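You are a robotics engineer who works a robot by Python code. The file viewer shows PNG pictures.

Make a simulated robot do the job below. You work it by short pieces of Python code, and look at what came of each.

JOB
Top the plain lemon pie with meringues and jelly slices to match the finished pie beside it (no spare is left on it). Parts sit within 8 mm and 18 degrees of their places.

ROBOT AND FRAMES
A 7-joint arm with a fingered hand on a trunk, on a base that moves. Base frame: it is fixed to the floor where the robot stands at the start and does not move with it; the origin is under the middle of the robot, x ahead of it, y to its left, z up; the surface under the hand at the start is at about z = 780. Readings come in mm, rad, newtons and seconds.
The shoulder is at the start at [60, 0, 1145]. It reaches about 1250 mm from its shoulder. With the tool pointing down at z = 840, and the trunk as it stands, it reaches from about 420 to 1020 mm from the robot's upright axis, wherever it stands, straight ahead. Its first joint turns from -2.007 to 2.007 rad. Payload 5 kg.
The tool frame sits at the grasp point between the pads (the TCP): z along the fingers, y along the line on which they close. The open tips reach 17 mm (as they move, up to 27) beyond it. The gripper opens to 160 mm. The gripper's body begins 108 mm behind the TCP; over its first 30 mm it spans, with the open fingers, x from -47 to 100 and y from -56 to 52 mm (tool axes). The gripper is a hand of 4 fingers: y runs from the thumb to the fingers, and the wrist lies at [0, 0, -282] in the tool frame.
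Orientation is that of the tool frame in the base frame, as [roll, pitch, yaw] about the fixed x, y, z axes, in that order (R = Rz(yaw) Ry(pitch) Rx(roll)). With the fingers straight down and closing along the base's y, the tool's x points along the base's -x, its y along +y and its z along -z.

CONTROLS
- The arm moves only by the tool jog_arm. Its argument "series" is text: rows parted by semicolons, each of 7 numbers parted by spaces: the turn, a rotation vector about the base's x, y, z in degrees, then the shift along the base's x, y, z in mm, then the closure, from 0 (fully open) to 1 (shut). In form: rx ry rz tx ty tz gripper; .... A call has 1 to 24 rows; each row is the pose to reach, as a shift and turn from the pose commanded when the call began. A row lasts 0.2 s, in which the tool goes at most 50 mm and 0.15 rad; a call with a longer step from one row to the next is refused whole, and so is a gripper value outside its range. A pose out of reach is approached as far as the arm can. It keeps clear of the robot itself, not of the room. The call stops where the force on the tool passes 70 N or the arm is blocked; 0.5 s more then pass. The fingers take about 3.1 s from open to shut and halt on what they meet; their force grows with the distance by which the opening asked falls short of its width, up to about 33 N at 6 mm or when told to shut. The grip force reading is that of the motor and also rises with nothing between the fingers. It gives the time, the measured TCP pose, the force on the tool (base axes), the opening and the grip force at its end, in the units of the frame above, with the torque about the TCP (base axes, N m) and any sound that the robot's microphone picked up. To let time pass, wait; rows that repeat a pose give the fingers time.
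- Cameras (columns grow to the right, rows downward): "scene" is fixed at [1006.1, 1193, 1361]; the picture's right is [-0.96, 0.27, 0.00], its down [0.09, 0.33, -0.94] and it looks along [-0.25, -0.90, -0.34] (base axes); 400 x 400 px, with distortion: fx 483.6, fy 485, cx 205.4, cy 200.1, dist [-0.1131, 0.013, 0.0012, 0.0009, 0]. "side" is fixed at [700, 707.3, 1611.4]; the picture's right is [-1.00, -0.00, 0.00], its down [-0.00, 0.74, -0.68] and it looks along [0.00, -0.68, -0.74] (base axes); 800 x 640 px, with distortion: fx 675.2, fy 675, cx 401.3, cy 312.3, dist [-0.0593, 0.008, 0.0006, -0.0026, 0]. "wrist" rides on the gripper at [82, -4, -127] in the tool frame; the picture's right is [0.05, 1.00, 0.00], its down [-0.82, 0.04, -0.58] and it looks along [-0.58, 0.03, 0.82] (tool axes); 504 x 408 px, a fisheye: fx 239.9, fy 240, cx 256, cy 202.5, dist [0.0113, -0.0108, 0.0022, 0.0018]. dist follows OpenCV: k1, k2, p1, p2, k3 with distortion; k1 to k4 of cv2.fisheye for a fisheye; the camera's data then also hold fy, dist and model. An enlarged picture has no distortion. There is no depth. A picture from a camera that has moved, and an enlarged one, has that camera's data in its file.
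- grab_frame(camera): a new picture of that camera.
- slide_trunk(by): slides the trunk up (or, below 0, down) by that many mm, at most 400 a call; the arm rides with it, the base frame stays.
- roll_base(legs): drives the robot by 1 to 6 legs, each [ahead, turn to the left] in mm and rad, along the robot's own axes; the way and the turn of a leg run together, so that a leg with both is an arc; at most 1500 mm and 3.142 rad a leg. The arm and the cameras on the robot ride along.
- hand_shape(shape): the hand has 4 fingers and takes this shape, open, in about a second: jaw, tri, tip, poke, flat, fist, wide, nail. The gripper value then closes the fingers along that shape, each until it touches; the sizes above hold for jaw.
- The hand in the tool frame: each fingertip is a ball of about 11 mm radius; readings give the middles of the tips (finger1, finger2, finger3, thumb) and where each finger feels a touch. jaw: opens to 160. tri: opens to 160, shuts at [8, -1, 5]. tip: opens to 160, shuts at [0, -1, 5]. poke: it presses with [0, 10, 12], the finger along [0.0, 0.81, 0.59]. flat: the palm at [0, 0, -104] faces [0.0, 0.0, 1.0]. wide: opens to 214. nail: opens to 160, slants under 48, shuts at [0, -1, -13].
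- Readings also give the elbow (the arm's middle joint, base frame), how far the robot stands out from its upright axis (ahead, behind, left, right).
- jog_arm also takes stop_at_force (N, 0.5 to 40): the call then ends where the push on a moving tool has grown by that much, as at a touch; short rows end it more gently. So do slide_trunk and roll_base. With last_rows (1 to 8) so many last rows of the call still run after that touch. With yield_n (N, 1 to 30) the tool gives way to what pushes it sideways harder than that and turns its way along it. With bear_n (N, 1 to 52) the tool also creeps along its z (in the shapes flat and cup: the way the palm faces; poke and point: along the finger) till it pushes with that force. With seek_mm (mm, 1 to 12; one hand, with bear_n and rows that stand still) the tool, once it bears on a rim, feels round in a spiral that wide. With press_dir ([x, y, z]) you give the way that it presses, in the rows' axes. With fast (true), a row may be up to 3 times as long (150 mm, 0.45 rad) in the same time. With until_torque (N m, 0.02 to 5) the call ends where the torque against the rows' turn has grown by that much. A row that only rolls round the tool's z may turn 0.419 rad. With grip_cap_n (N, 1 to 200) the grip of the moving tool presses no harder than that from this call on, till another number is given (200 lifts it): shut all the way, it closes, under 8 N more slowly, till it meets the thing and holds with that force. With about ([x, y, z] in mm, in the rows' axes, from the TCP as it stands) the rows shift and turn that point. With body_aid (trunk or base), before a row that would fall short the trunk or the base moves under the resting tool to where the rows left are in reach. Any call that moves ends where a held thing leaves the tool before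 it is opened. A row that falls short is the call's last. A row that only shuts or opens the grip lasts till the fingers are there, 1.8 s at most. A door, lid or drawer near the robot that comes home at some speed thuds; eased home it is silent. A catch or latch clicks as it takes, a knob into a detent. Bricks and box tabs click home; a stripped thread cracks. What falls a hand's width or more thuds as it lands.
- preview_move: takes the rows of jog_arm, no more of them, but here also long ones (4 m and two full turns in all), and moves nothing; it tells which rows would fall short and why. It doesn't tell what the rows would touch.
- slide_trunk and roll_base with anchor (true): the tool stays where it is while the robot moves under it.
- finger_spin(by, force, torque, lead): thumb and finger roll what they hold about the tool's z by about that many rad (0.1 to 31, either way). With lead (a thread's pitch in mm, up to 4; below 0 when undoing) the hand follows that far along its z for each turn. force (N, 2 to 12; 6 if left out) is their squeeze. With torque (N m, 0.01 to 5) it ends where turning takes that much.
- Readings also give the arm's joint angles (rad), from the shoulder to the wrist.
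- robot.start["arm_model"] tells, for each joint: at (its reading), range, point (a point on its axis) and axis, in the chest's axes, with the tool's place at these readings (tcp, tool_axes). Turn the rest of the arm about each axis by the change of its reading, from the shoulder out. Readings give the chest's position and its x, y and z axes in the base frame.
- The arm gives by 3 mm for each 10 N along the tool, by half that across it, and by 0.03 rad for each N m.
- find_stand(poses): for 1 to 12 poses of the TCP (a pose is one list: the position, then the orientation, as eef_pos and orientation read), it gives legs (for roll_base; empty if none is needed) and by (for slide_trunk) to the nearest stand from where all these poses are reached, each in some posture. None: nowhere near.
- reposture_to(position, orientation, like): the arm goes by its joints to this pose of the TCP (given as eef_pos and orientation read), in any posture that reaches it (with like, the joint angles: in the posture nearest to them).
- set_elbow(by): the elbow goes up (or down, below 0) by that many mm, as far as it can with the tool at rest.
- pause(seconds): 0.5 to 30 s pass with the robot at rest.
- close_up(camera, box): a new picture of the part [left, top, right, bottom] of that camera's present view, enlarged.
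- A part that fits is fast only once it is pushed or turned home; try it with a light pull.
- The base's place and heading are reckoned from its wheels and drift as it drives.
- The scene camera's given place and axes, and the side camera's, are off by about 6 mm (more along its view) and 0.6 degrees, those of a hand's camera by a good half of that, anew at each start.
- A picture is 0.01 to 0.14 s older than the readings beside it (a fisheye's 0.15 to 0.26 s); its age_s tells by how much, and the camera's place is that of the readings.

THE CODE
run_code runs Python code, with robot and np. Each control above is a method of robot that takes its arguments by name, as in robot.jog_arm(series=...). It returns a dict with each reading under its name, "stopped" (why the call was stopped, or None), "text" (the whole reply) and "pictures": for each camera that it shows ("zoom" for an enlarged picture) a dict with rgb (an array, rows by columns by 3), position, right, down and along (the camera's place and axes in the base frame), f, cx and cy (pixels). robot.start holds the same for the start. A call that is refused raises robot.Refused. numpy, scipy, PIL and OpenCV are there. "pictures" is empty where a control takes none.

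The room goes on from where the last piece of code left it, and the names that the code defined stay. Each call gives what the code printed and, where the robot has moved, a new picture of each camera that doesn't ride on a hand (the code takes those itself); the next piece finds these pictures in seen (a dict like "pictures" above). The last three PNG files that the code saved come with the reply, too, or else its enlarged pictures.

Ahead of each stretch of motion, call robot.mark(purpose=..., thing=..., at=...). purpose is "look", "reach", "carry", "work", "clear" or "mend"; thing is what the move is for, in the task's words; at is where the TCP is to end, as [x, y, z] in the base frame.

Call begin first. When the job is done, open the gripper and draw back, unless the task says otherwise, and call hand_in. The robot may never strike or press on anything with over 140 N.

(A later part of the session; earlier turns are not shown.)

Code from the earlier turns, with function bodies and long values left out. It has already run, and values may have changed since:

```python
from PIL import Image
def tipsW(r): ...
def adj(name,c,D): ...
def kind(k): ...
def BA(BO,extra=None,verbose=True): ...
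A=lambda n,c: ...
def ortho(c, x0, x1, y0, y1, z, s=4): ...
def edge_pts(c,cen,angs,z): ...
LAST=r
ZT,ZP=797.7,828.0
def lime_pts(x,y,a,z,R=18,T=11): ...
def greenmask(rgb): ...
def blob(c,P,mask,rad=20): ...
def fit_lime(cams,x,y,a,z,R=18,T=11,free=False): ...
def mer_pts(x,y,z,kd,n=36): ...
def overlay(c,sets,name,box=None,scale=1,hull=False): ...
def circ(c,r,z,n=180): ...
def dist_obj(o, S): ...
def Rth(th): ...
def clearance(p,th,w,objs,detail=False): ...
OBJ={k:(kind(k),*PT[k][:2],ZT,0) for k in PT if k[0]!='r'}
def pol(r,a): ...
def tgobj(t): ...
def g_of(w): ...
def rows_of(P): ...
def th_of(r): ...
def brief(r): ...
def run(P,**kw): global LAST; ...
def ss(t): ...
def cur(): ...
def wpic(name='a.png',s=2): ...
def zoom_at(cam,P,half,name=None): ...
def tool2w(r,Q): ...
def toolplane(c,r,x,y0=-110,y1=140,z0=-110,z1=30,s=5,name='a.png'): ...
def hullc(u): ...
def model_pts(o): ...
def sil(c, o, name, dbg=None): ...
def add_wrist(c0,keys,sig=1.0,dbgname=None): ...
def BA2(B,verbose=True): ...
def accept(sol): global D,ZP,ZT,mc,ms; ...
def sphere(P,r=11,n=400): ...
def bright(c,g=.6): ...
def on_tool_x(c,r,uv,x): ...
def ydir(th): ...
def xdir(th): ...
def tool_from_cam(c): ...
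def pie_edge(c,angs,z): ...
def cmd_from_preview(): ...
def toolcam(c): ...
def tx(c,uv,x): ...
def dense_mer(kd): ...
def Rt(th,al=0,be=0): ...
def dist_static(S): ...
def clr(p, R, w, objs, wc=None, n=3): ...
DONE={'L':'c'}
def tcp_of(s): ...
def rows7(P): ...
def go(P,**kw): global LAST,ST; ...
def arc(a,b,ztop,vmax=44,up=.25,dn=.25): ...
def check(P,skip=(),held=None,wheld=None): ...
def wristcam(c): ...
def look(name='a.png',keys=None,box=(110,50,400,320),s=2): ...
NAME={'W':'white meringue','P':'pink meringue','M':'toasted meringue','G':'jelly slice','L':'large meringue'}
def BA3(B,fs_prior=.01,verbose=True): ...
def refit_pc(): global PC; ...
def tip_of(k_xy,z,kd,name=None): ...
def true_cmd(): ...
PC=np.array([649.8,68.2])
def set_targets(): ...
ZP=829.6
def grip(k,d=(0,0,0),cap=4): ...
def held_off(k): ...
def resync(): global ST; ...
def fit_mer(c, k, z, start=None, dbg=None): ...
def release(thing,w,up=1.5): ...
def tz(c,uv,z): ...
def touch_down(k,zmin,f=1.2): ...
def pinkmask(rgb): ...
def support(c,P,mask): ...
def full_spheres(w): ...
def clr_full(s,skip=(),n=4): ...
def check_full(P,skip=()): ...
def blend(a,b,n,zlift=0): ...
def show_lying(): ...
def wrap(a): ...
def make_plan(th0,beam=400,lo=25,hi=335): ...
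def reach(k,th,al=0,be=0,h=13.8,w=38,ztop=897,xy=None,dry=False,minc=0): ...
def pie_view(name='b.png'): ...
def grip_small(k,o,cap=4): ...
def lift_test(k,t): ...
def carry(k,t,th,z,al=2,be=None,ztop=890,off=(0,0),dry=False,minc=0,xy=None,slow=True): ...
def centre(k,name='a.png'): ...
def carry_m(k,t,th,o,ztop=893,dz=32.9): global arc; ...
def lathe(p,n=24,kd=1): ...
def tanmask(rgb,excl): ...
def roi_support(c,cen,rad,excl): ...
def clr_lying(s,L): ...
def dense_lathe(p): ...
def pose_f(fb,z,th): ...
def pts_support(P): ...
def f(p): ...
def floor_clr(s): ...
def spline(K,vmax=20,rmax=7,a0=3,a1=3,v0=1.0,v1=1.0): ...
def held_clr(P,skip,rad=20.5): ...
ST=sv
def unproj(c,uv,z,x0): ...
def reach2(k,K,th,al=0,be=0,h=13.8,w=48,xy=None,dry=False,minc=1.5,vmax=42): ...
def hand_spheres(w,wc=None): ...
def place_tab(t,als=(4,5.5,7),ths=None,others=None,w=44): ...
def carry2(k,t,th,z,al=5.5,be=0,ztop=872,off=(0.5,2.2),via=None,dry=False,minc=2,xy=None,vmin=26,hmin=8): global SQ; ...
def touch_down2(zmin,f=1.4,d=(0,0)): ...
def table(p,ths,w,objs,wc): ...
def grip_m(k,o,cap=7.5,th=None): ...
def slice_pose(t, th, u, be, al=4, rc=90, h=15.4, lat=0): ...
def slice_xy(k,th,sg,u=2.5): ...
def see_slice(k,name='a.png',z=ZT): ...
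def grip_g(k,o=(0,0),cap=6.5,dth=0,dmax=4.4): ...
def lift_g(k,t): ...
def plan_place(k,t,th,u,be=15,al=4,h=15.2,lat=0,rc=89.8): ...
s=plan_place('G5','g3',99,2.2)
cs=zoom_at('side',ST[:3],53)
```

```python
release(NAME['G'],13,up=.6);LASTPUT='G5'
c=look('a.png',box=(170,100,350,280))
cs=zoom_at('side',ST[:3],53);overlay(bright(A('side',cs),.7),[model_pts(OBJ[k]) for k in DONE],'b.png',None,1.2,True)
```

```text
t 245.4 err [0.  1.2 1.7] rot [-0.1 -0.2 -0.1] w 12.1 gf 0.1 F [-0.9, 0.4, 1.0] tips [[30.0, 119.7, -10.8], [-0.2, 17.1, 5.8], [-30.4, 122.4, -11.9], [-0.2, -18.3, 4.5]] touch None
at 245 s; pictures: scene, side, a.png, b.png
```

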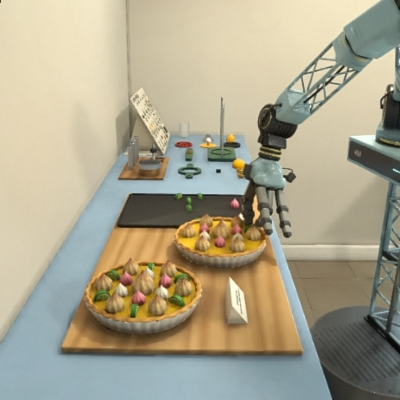

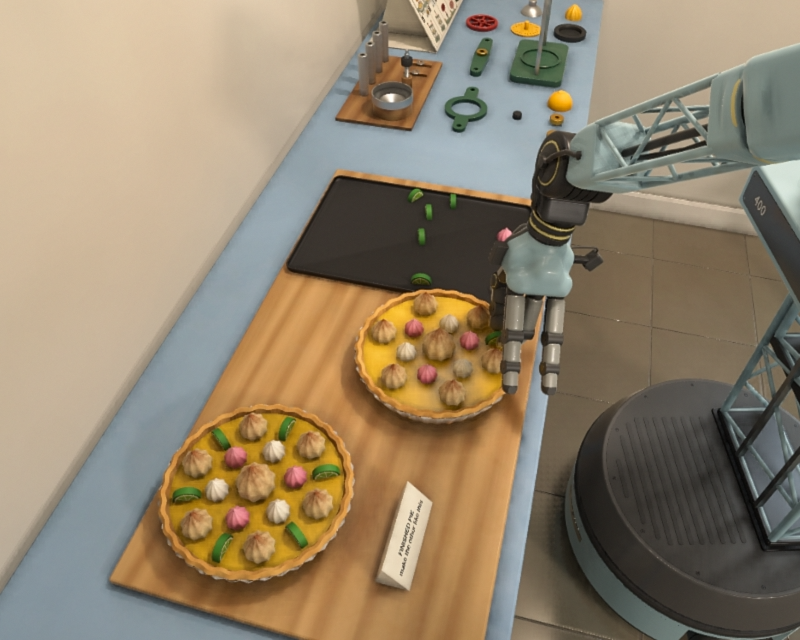

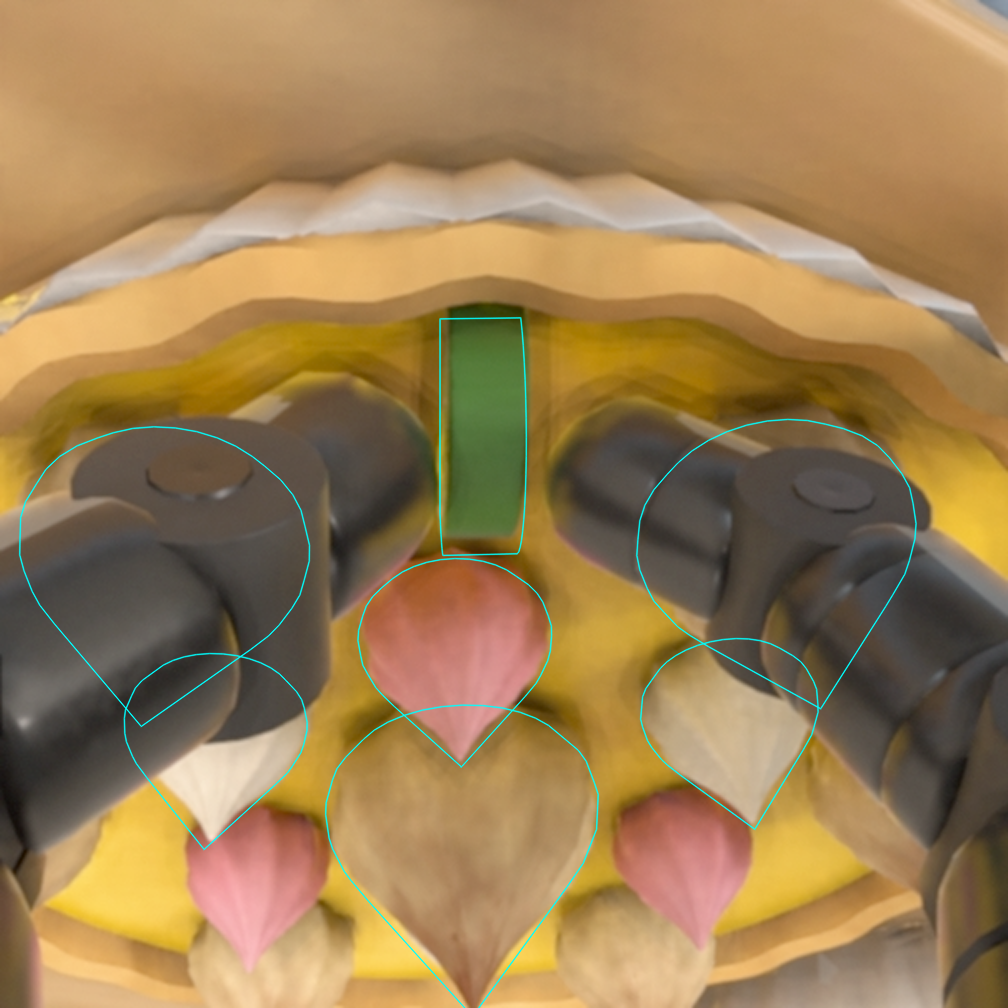

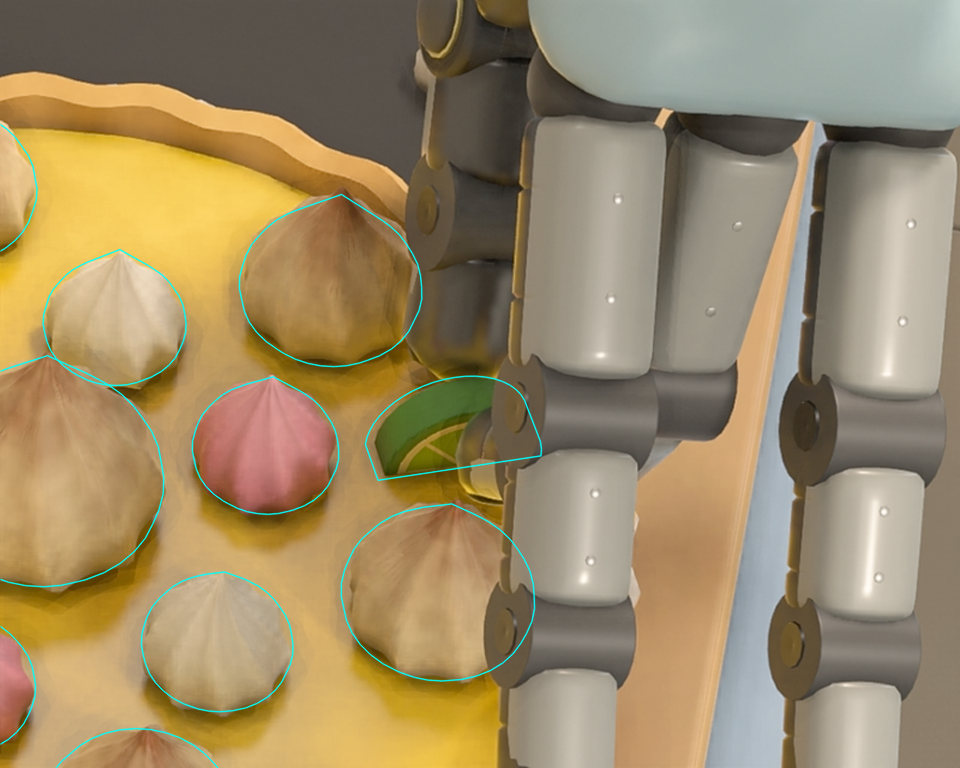

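```python
OBJ['G5']=('G',*(PC+91.7*ydir(190.3)),ZP,189.5)
SQ=False
K=[[*ST[:2],868,99,4,-15,13],[ST[0]-1,ST[1]-12,888,100,4,-14,13],[580,-80,893,112,4,-8,17],[655,-290,872,132,4,-1,17.5]]
r=reach2('G1',K,135.2,al=4,h=19.5,w=17.5,xy=slice_xy('G1',135.2,1,3),minc=1,vmax=44)
if r:
    p,c=see_slice('G1')
    cs=zoom_at('side',ST[:3],53);Image.fromarray(bright(cs,.7)['rgb']).save('b.png')
```

```text
rows 18 least clearance (0.6, 'G5', 0, 0)
whole hand (14.8, 'static', 6)
not run every row is in reach [[ 556.   50.  853.   99.    4.  -15.   13.]
 [ 556.   50.  866.   99.    4.  -15.   13.]
 [ 556.   43.  885.  100.    4.  -14.   13.]
 [ 558.   16.  890.  102.    4.  -13.   14.]
 [ 565.  -19.  892.  106.    4.  -11.   15.]
 [ 575.  -60.  893.  110.    4.   -9.   17.]
 [ 586. -101.  893.  114.    4.   -7.   17.]
 [ 598. -142.  891.  118.    4.   -6.   17.]
 [ 613. -182.  887.  122.    4.   -4.   17.]
 [ 628. -222.  882.  126.    4.   -3.   17.]
 [ 642. -258.  877.  129.    4.   -2.   17.]
 [ 655. -290.  872.  132.    4.   -1.   17.]
 [ 666. -317.  868.  134.    4.   -0.   18.]
 [ 676. -338.  862.  135.    4.   -0.   18.]
 [ 677. -339.  844.  135.    4.    0.   18.]
 [ 677. -339.  830.  135.    4.    0.   18.]
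 [ 677. -339.  821.  135.    4.    0.   18.]
 [ 677. -339.  818.  135.    4.    0.   18.]]
at 245 s; pictures: scene, side
```

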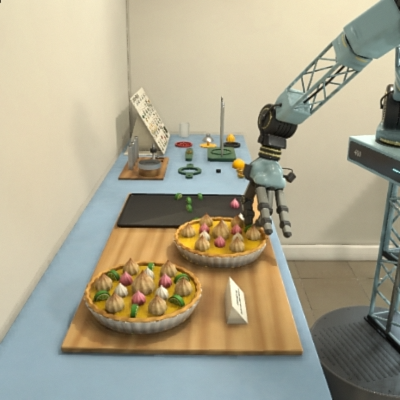

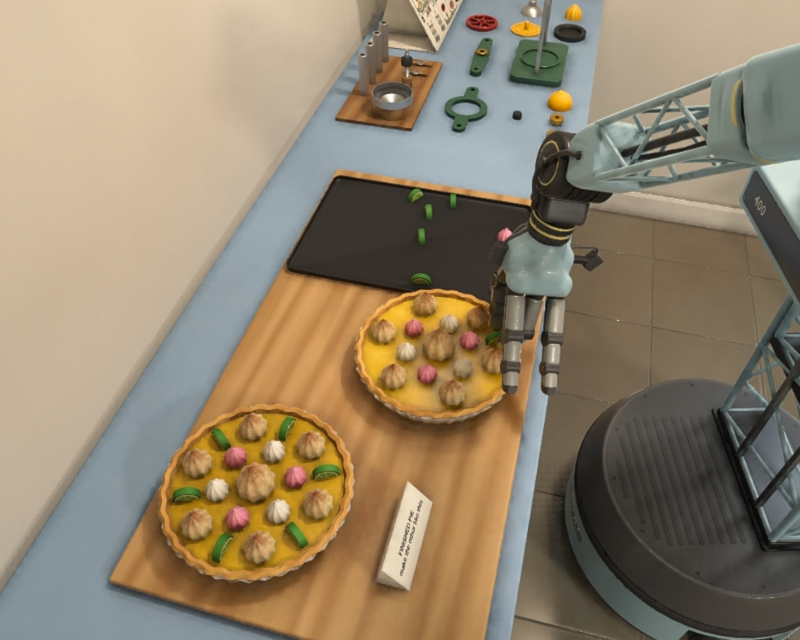

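```python
r=reach2('G1',K,135.2,al=4,h=19.5,w=17.5,xy=slice_xy('G1',135.2,1,3),minc=.3,vmax=44)
if r:
    p,c=see_slice('G1')
    cs=zoom_at('side',ST[:3],53);Image.fromarray(bright(cs,.7)['rgb']).save('b.png')
```

```text
rows 18 least clearance (0.6, 'G5', 0, 0)
whole hand (14.8, 'static', 6)
t 249.4 err [-0.8  2.6  2.1] rot [-0.1 -0.5 -0.1] w 16.6 gf 0.0 F [-0.8, -0.2, 0.4] tips [[29.7, 125.0, -14.9], [0.0, 19.2, 5.8], [-29.8, 122.9, -13.2], [-0.6, -22.6, 4.2]] touch None 
joints [-0.157, 1.203, -1.072, 1.635, -1.984, -1.14, -0.492] elbow [533.8, 35.5, 1310.1]
G1 [ 673.1 -342.2   45.4] 0.61 in tool x,y 4.7 0.1 turn 0.2
at 249 s; pictures: scene, side, a.png, b.png
```

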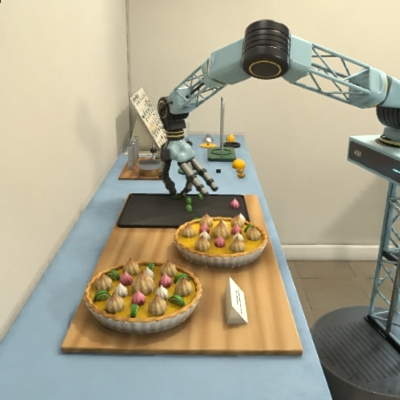

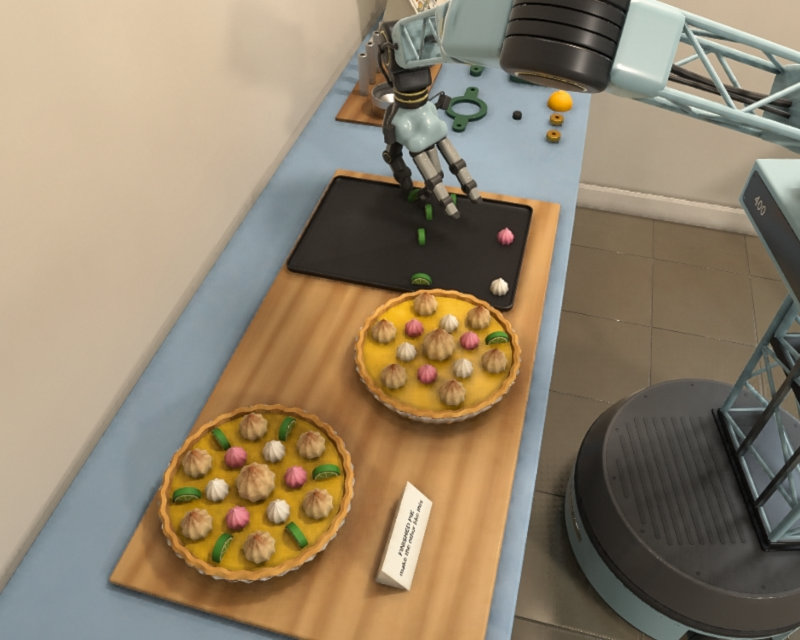

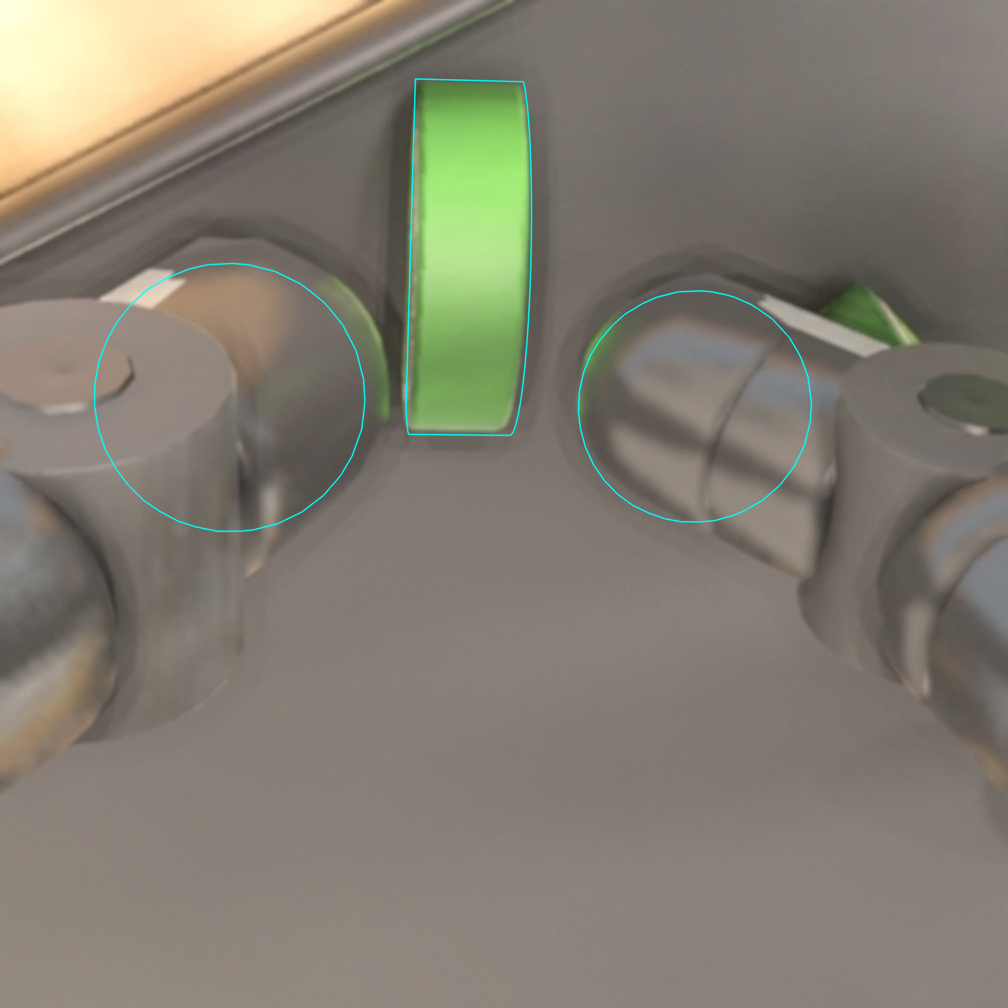

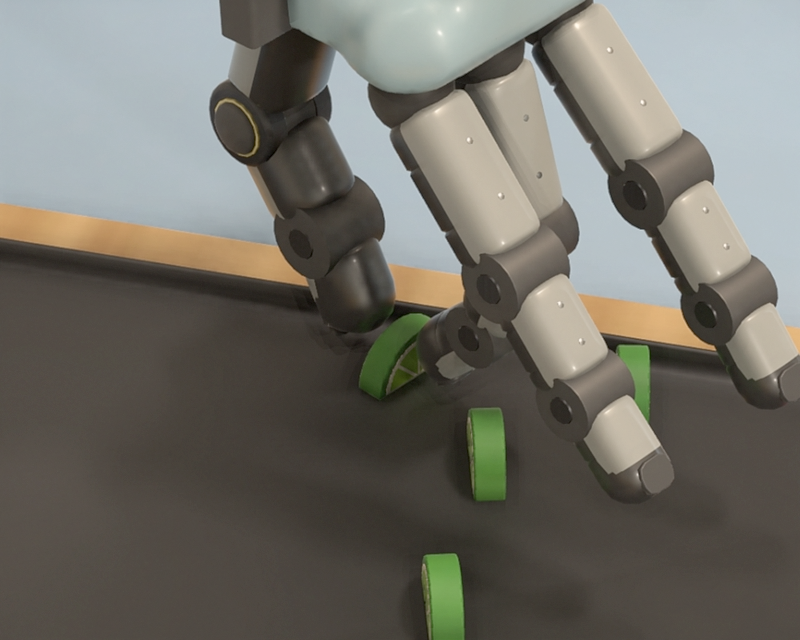

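```python
ok=grip_g('G1',(.5,-1.0),6.5,dmax=7.1)
if ok: ok=lift_g('G1','g1')
p,c=see_slice('G1',z=ZT+5)
```

```text
STOPPED at [ 677.0038217  -339.07098666  813.2289079 ]
t 251.6 err [-0.  0. -0.] rot [-0.1 -0.5 -0.1] w 16.7 gf 0.0 F [0.7, -0.9, 0.8] tips [[29.7, 125.0, -14.9], [0.0, 19.2, 5.8], [-29.8, 122.9, -13.2], [0.1, -20.9, 3.9]] touch [None, None, None, [5.2, -24.2, 18.6]] stopped in row 8: the force on the tool changed by as much as was asked; the commanded pose now lies on the row's line, as far along as the tool got
   > stopped in row 8: the force on the tool changed by as much as was asked; the commanded pose now lies on the row's line, as far along as the tool got
t 253.3 err [0.1 1.1 0.5] rot [-0.1 -0.5 -0.1] w 7.3 gf 6.3 F [-0.13, -0.1, 0.1] tips [[29.4, 103.6, 0.4], [-0.5, 12.8, 6.3], [-30.7, 103.3, 1.3], [0.9, -15.4, 3.4]] touch [None, [0.3, 3.4, 5.0], None, [0.0, -6.7, 3.9]] 
[ 677.  -340.2  812.6] height 14.2
held
t 254.6 err [-0.9  1.4 -0.2] rot [-0.1 -0.5 -0.1] w 6.7 gf 6.8 F [-0.7, 0.6, -0.1] tips [[29.6, 98.5, 2.7], [-0.5, 12.8, 6.3], [-29.7, 93.8, 4.6], [0.9, -15.4, 3.4]] touch [None, [0.1, 4.2, 5.9], None, [0.3, -5.3, 4.5]] 
G1 [ 674.4 -341.4   44.8] 0.64 in tool x,y 2.7 1.0 turn -0.4
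at 255 s; pictures: scene, side, a.png
```

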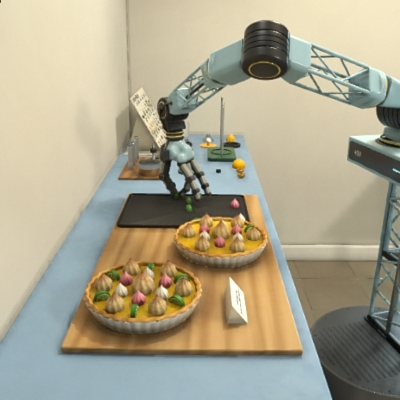

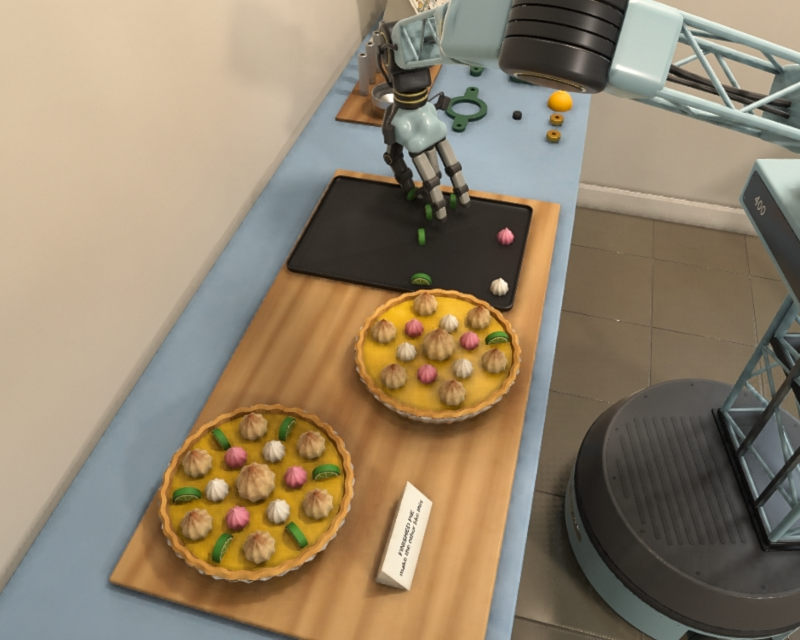

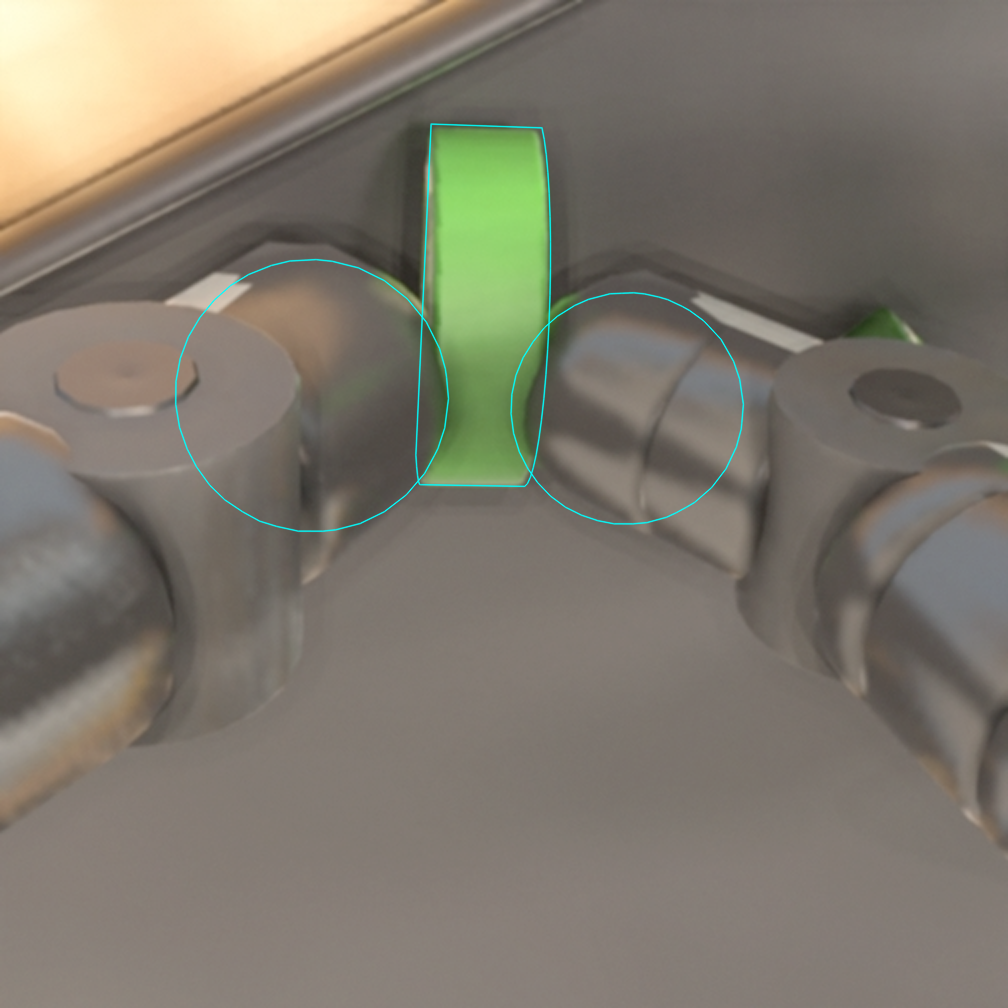

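```python
SQ=True
s=plan_place('G1','g1',161.5,2.0,lat=-.6,rc=89.3)
r=carry2('G1','g1',s[3],s[2]+4.5,al=4,be=s[5],ztop=899,off=(0,0),xy=s[:2],via=[(695,-90,897),(697,70,901)],minc=5)
c=look('a.png',box=(170,100,350,280))
print(LAST['joint angles'])
```

```text
[682.5 158.2 848.3 161.5   4.   15.   13. ] 1 [(3.5, 'M4', 6), (5.0, 'M6', 1), (6.3, 'static', 6), (21.8, 'P4', 0)] [(3.8, 'M4', 6), (5.2, 'M6', 1)] nail 1.9
rows 24 least clearance (6.0, 'static', 6, 0)
speed 33.0 held part clears by (17.1, 'M4')
t 259.8 err [-0.1  1.4  0.1] rot [ 0.1 -0.4  0.3] w 6.6 gf 6.1 F [0.6, 0.9, 0.2] tips [[29.6, 98.5, 2.7], [-0.5, 12.8, 6.3], [-29.7, 93.8, 4.6], [0.9, -15.4, 3.4]] touch [None, [-0.7, 3.6, 6.2], None, [-0.2, -5.9, 4.4]] 
[-1.047, 1.199, -1.15, 1.702, -2.208, -1.164, -0.066]
at 260 s; pictures: scene, side, a.png
```

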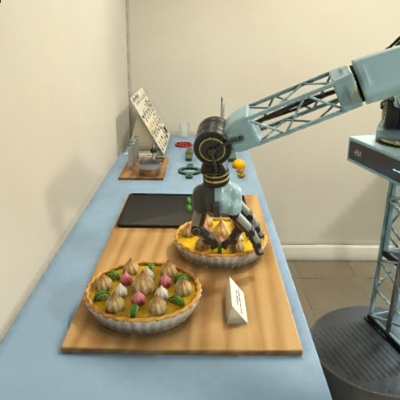

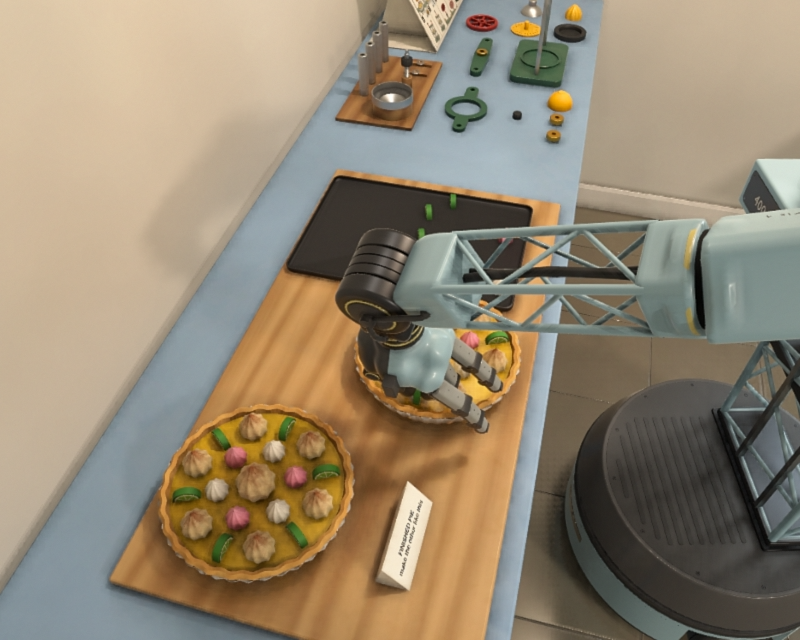

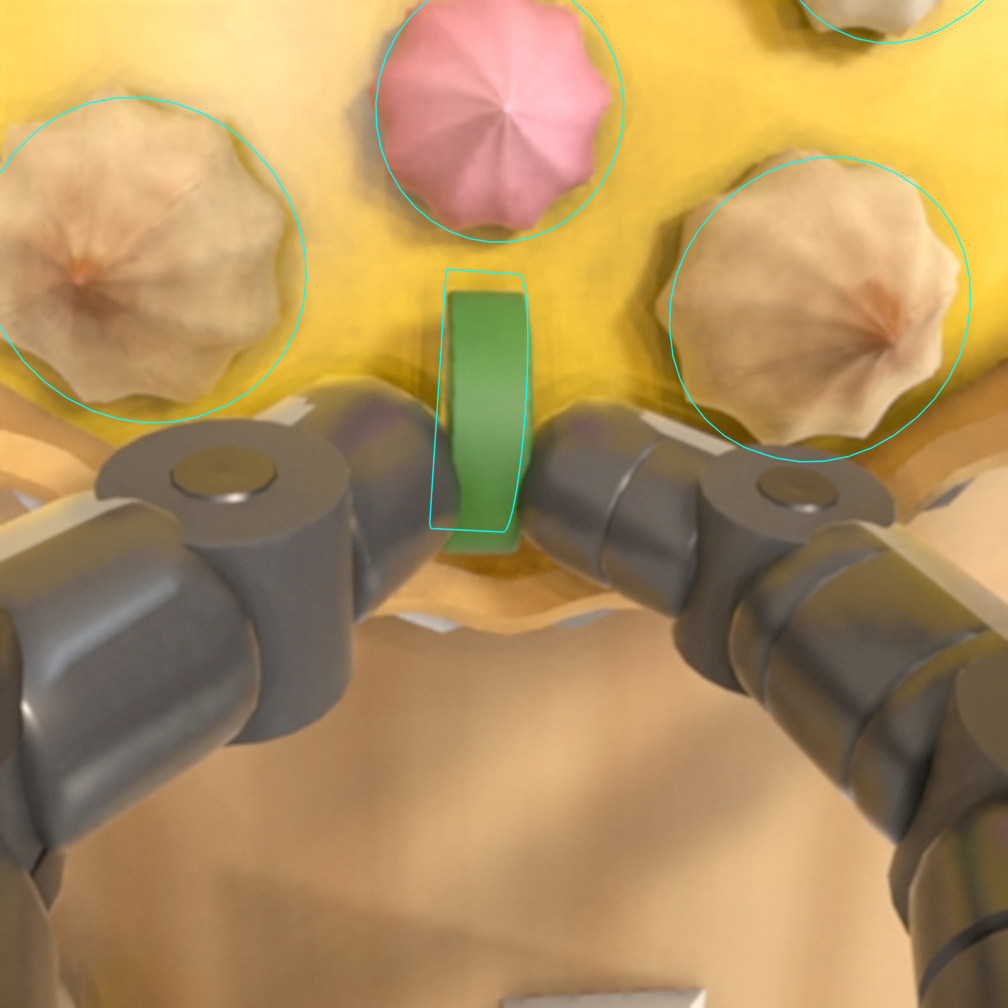

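```python
r=touch_down2(845,1.3,(2.6,-1.0))
release(NAME['G'],13,up=.6);LASTPUT='G1'
c=look('a.png',box=(170,100,350,280))
```

```text
STOPPED at [683.91201451 154.9422788  848.19692781]
t 261.4 err [-0. -0.  0.] rot [ 0.2 -0.4  0.3] w 6.6 gf 6.4 F [0.3, 0.1, 0.5] tips [[29.6, 98.5, 2.7], [-0.5, 12.8, 6.3], [-29.7, 93.8, 4.6], [0.9, -15.4, 3.4]] touch [None, [-0.3, 4.2, 6.4], None, [0.1, -6.2, 5.5]] stopped in row 5: the force on the tool changed by as much as was asked; the commanded pose now lies on the row's line, as far along as the tool got
   > stopped in row 5: the force on the tool changed by as much as was asked; the commanded pose now lies on the row's line, as far along as the tool got
down at [682.5 155.4 848.4]
t 263.1 err [ 0.1 -0.  -0. ] rot [ 0.2 -0.4  0.3] w 12.0 gf 0.0 F [0.4, -0.8, 0.1] tips [[29.9, 121.7, -12.3], [0.2, 17.2, 6.3], [-30.6, 123.6, -13.3], [-0.8, -19.2, 3.9]] touch None
at 263 s; pictures: scene, side, a.png
```

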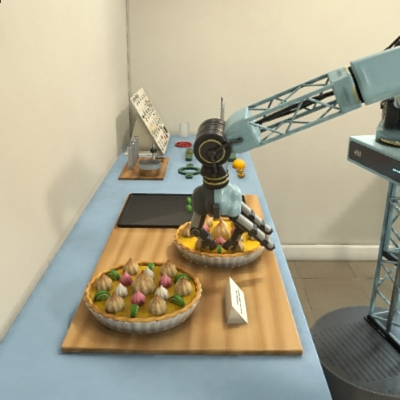

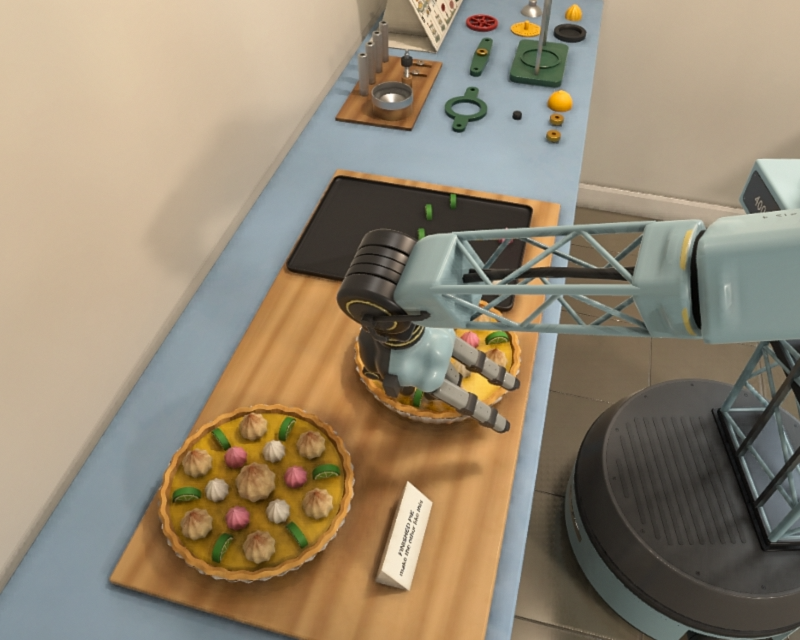

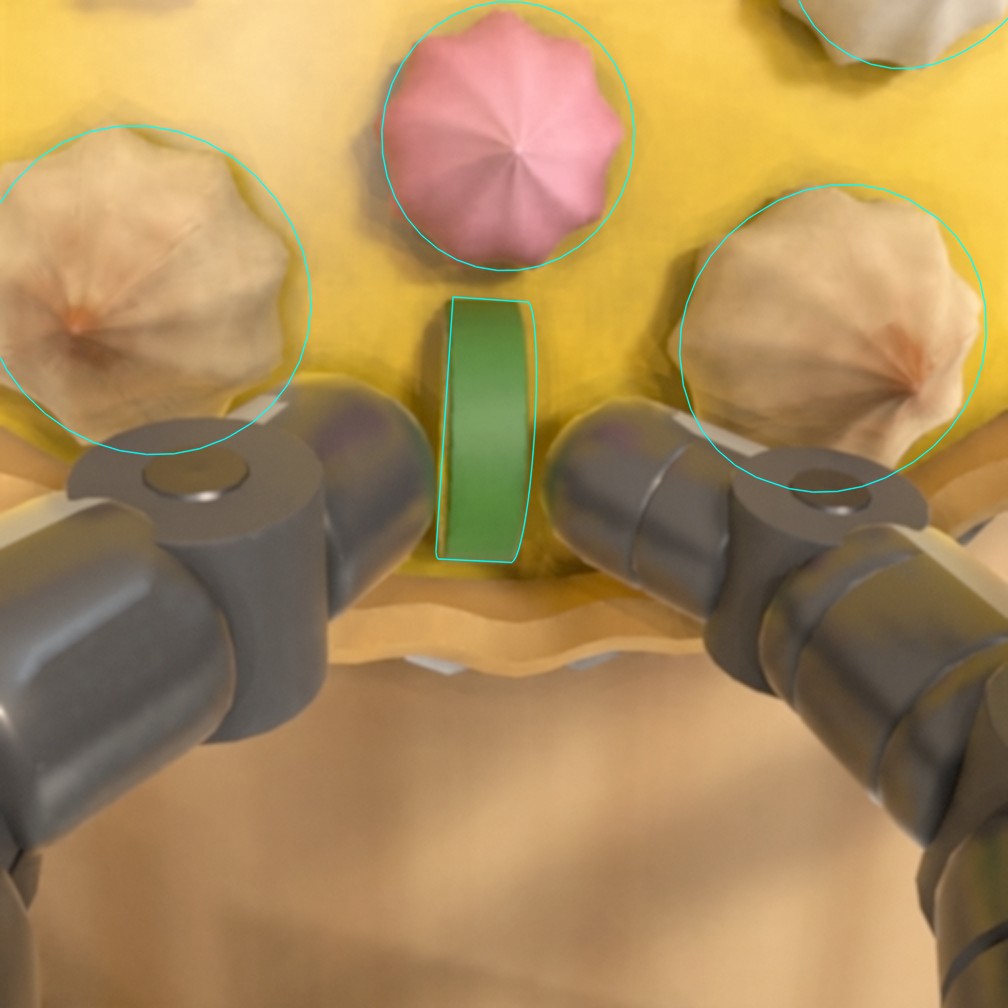

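```python
SQ=False
K=[[*ST[:2],870,161.5,4,15,13],[ST[0],ST[1]-10,892,162,4,14,13],[682,60,901,167,4,9,16],[669,-170,880,180,4,1,19]]
r=reach2('G4',K,182.3,al=4,h=17,w=19,xy=slice_xy('G4',182.3,-1,2.8),minc=.3,vmax=44)
if r: p,c=see_slice('G4')
```

```text
rows 17 least clearance (0.8, 'G1', 0, 0)
whole hand (19.8, 'board', 6)
t 266.9 err [0.  1.6 1. ] rot [ 0.3 -0.2  0.2] w 17.9 gf 0.0 F [-0.4, -0.1, 0.1] tips [[29.8, 121.7, -12.8], [0.3, 19.5, 6.5], [-30.7, 123.9, -14.7], [0.4, -22.2, 3.7]] touch None 
joints [-0.316, 1.066, -0.948, 1.801, -2.108, -0.948, -1.157] elbow [497.3, 105.5, 1368.9]
G4 [ 667.2 -224.1   94. ] 0.49 in tool x,y -0.8 -0.6 turn 1.7
at 267 s; pictures: scene, side, a.png
```

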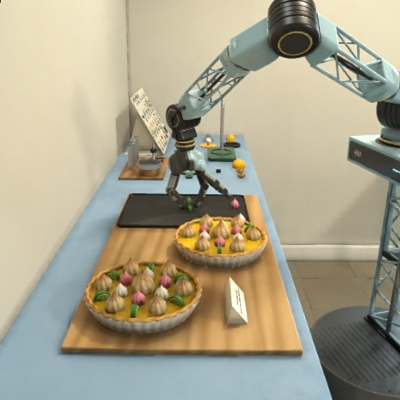

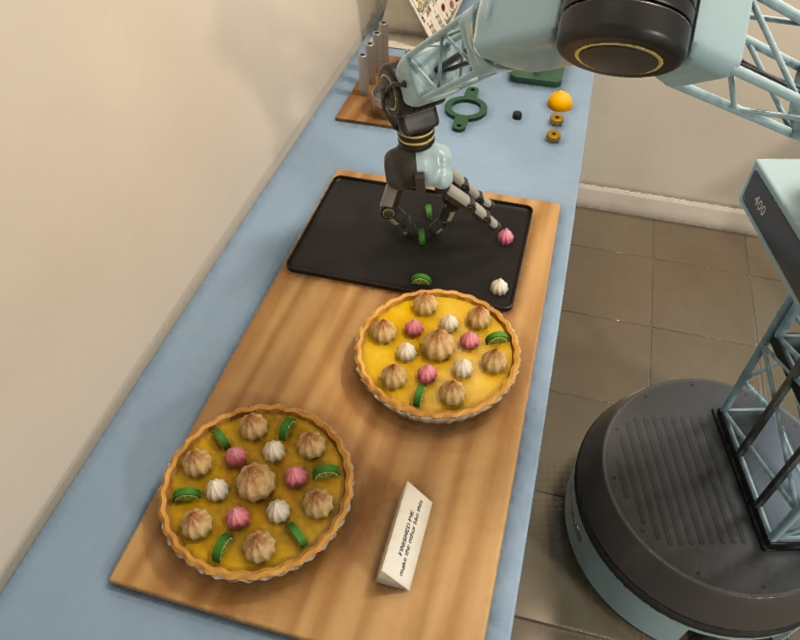

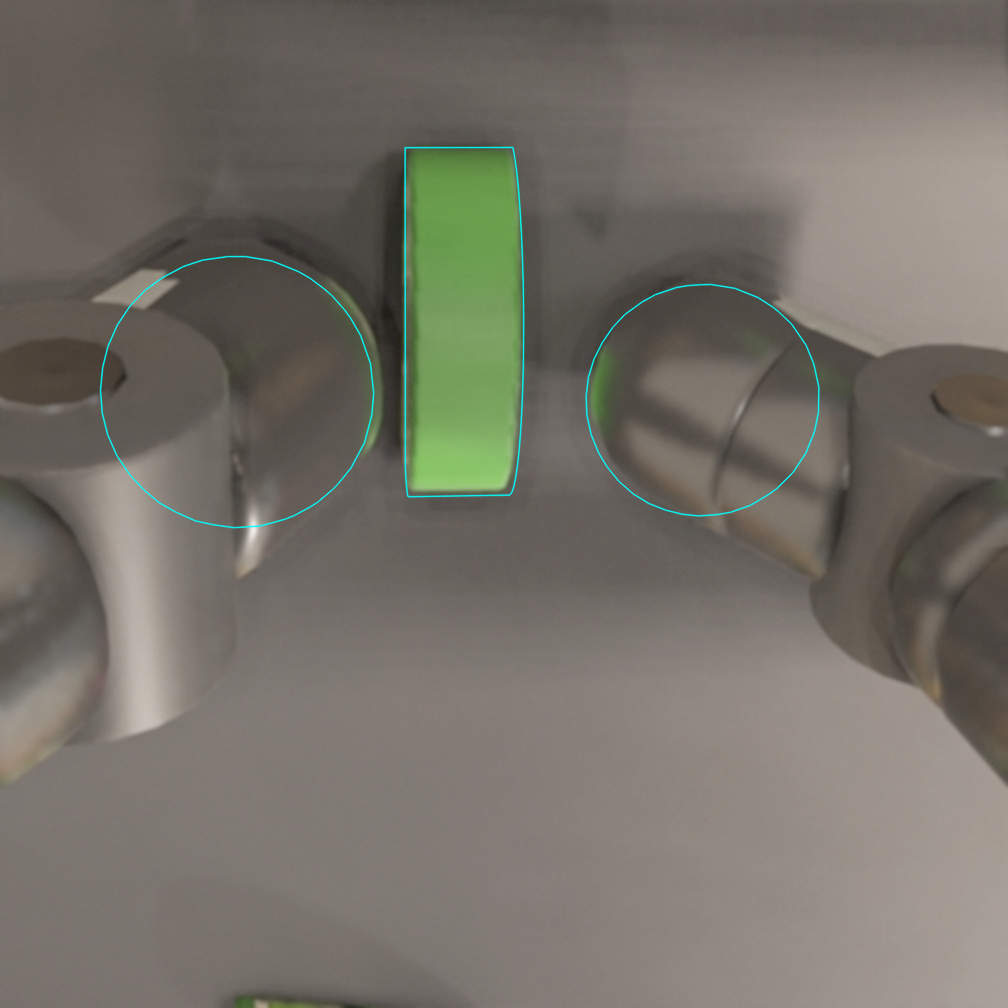

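```python
ok=grip_g('G4',(.5,-1.8),6.5,dth=1.3)
if ok: ok=lift_g('G4','g4')
p,c=see_slice('G4','b.png',z=ZT+5)
if ok:
    SQ=True
    s=plan_place('G4','g4',159,2.6,lat=-.3,rc=88.2)
    r=carry2('G4','g4',s[3],s[2]+4.5,al=4,be=s[5],ztop=882,off=(0,0),xy=s[:2],via=[(628,-90,880)],minc=5)
    c=look('a.png',box=(170,100,350,280))
```

```text
STOPPED at [ 668.24807208 -224.62262409  813.92504291]
t 268.5 err [-0. -0. -0.] rot [ 0.2 -0.2  0.1] w 18.4 gf 0.0 F [-0.5, -0.1, 0.7] tips [[29.8, 121.7, -12.8], [0.3, 19.5, 6.5], [-30.7, 123.9, -14.7], [0.4, -22.2, 3.7]] touch [None, None, None, [6.2, -24.8, 18.4]] stopped in row 5: the force on the tool changed by as much as was asked; the commanded pose now lies on the row's line, as far along as the tool got
   > stopped in row 5: the force on the tool changed by as much as was asked; the commanded pose now lies on the row's line, as far along as the tool got
t 270.0 err [0.2 0.6 1.3] rot [ 0.2 -0.2  0.1] w 5.0 gf 6.7 F [0.08, 0.03, 0.18] tips [[29.9, 109.0, -1.9], [-0.2, 13.2, 6.0], [-30.4, 110.2, -2.6], [-0.3, -16.6, 3.1]] touch [None, [0.3, 4.0, 5.8], None, [-0.3, -6.2, 4.6]] 
[ 668.1 -225.2  812.7] height 14.2
held
t 271.2 err [0.8 1.1 1.6] rot [ 0.3 -0.2  0.1] w 6.0 gf 6.1 F [0.0, 0.3, 0.1] tips [[30.0, 95.8, 3.9], [-0.2, 13.2, 6.0], [-29.4, 95.1, 4.3], [-0.3, -16.6, 3.1]] touch [None, [0.0, 4.7, 5.9], None, [-0.3, -5.8, 4.5]] 
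G4 [ 667.9 -221.7   94.7] 0.4 in tool x,y -3.5 -0.1 turn 1.1
[617.8 -21.5 848.2 159.    4.  -15.   13. ] -1 [(3.3, 'M3', 6), (3.6, 'M5', 1), (6.7, 'static', 6), (11.3, 'G5', 27)] [(3.7, 'M3', 6), (3.8, 'M5', 1)] nail 1.7
rows 16 least clearance (7.2, 'M3', 6, 15)
speed 26.0 held part clears by (19.2, 'static')
t 274.9 err [-1.2  1.8  1.8] rot [ 0.1 -0.4 -0. ] w 6.0 gf 6.1 F [-0.8, -0.5, 0.3] tips [[30.0, 95.8, 3.9], [-0.2, 13.2, 6.0], [-30.2, 94.8, 4.2], [-0.3, -16.6, 3.1]] touch [None, [0.0, 3.8, 6.6], None, [0.6, -6.4, 5.1]]
at 275 s; pictures: scene, side, b.png, a.png
```

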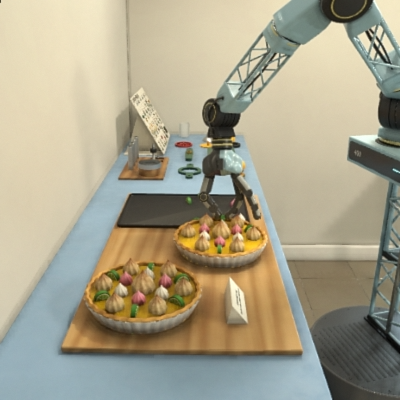

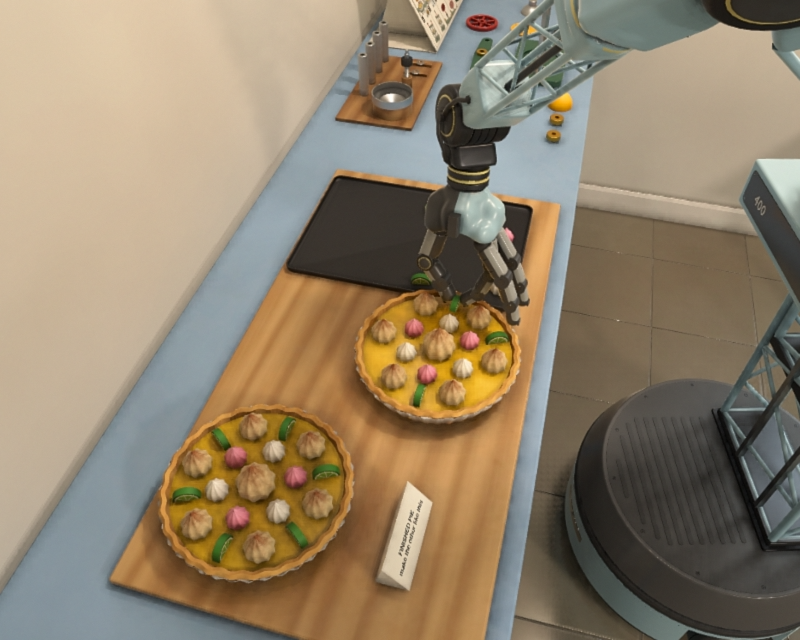

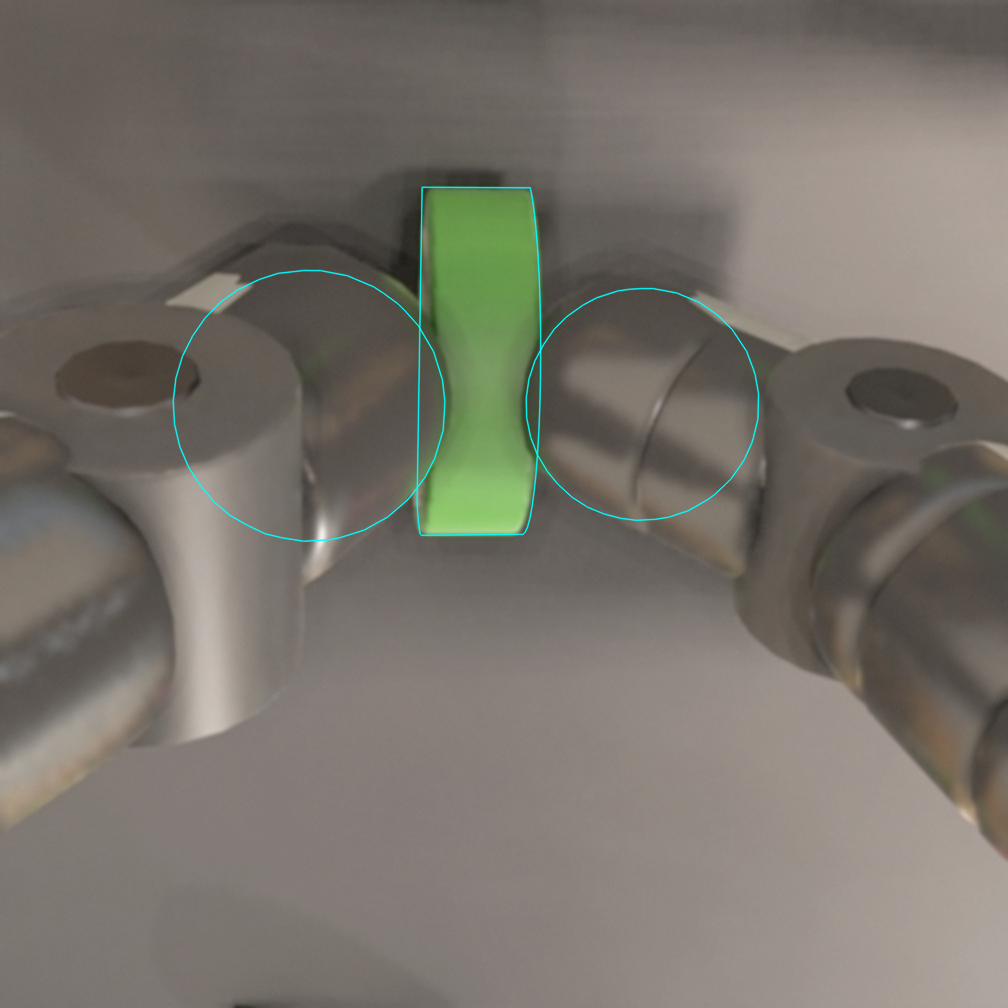

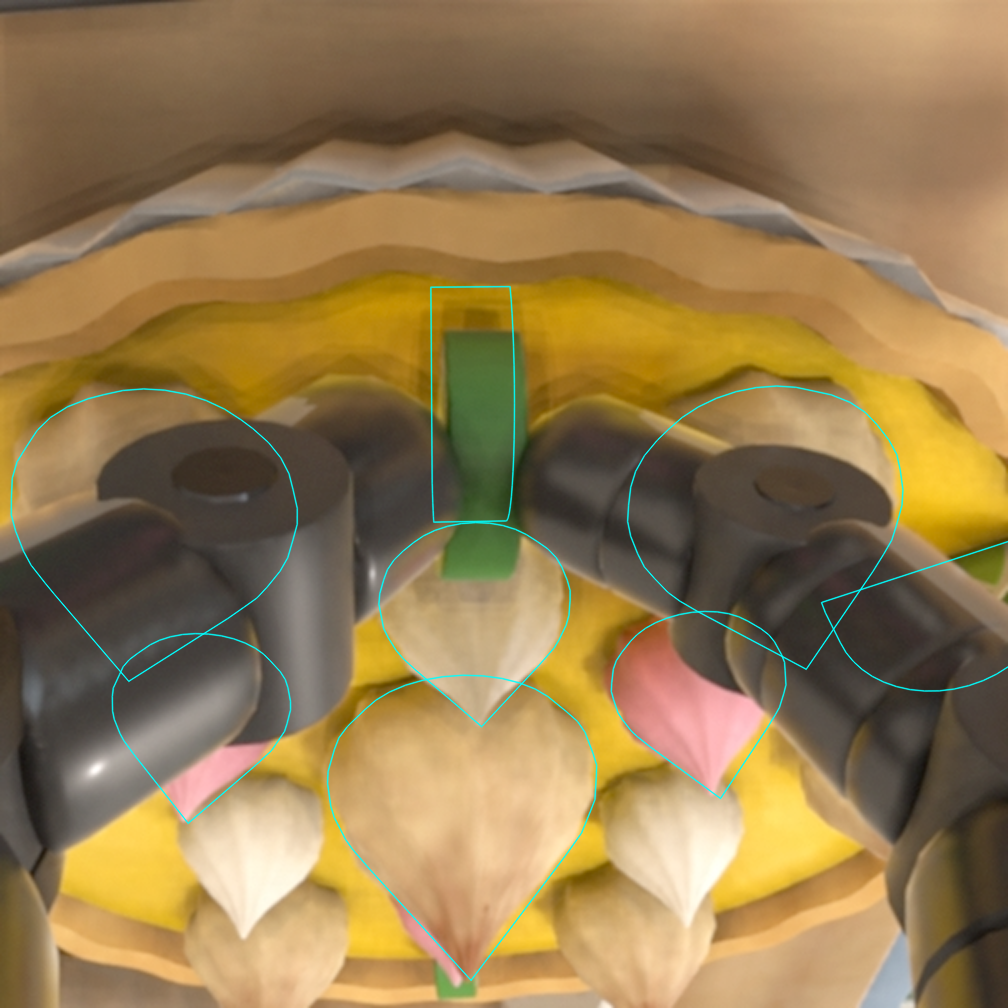

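```python
r=touch_down2(844.5,1.3,(1.8,-0.7))
release(NAME['G'],13,up=.6);LASTPUT='G4'
c=look('a.png',box=(170,100,350,280))
c=pie_view('b.png')
```

```text
STOPPED at [617.81868412 -22.89203545 848.71148983]
t 276.7 err [-0.1  0.  -0. ] rot [-0.  -0.6 -0.2] w 6.3 gf 6.5 F [1.7, 0.8, 1.2] tips [[30.0, 95.8, 3.9], [0.3, 11.9, 5.6], [-30.2, 94.8, 4.2], [-0.3, -16.6, 3.1]] touch [None, [0.6, 4.0, 5.7], None, [-0.1, -6.5, 3.6]] stopped in row 6: the force on the tool changed by as much as was asked; the commanded pose now lies on the row's line, as far along as the tool got
   > stopped in row 6: the force on the tool changed by as much as was asked; the commanded pose now lies on the row's line, as far along as the tool got
down at [618.  -23.1 846.4]
t 278.5 err [0.5 0.4 0.9] rot [ 0.2 -0.5 -0.1] w 12.2 gf 0.1 F [-0.2, 0.5, -0.1] tips [[29.8, 123.9, -12.6], [0.0, 17.1, 6.9], [-29.6, 123.8, -14.4], [0.0, -19.8, 4.4]] touch None
at 279 s; pictures: scene, side, a.png, b.png
```

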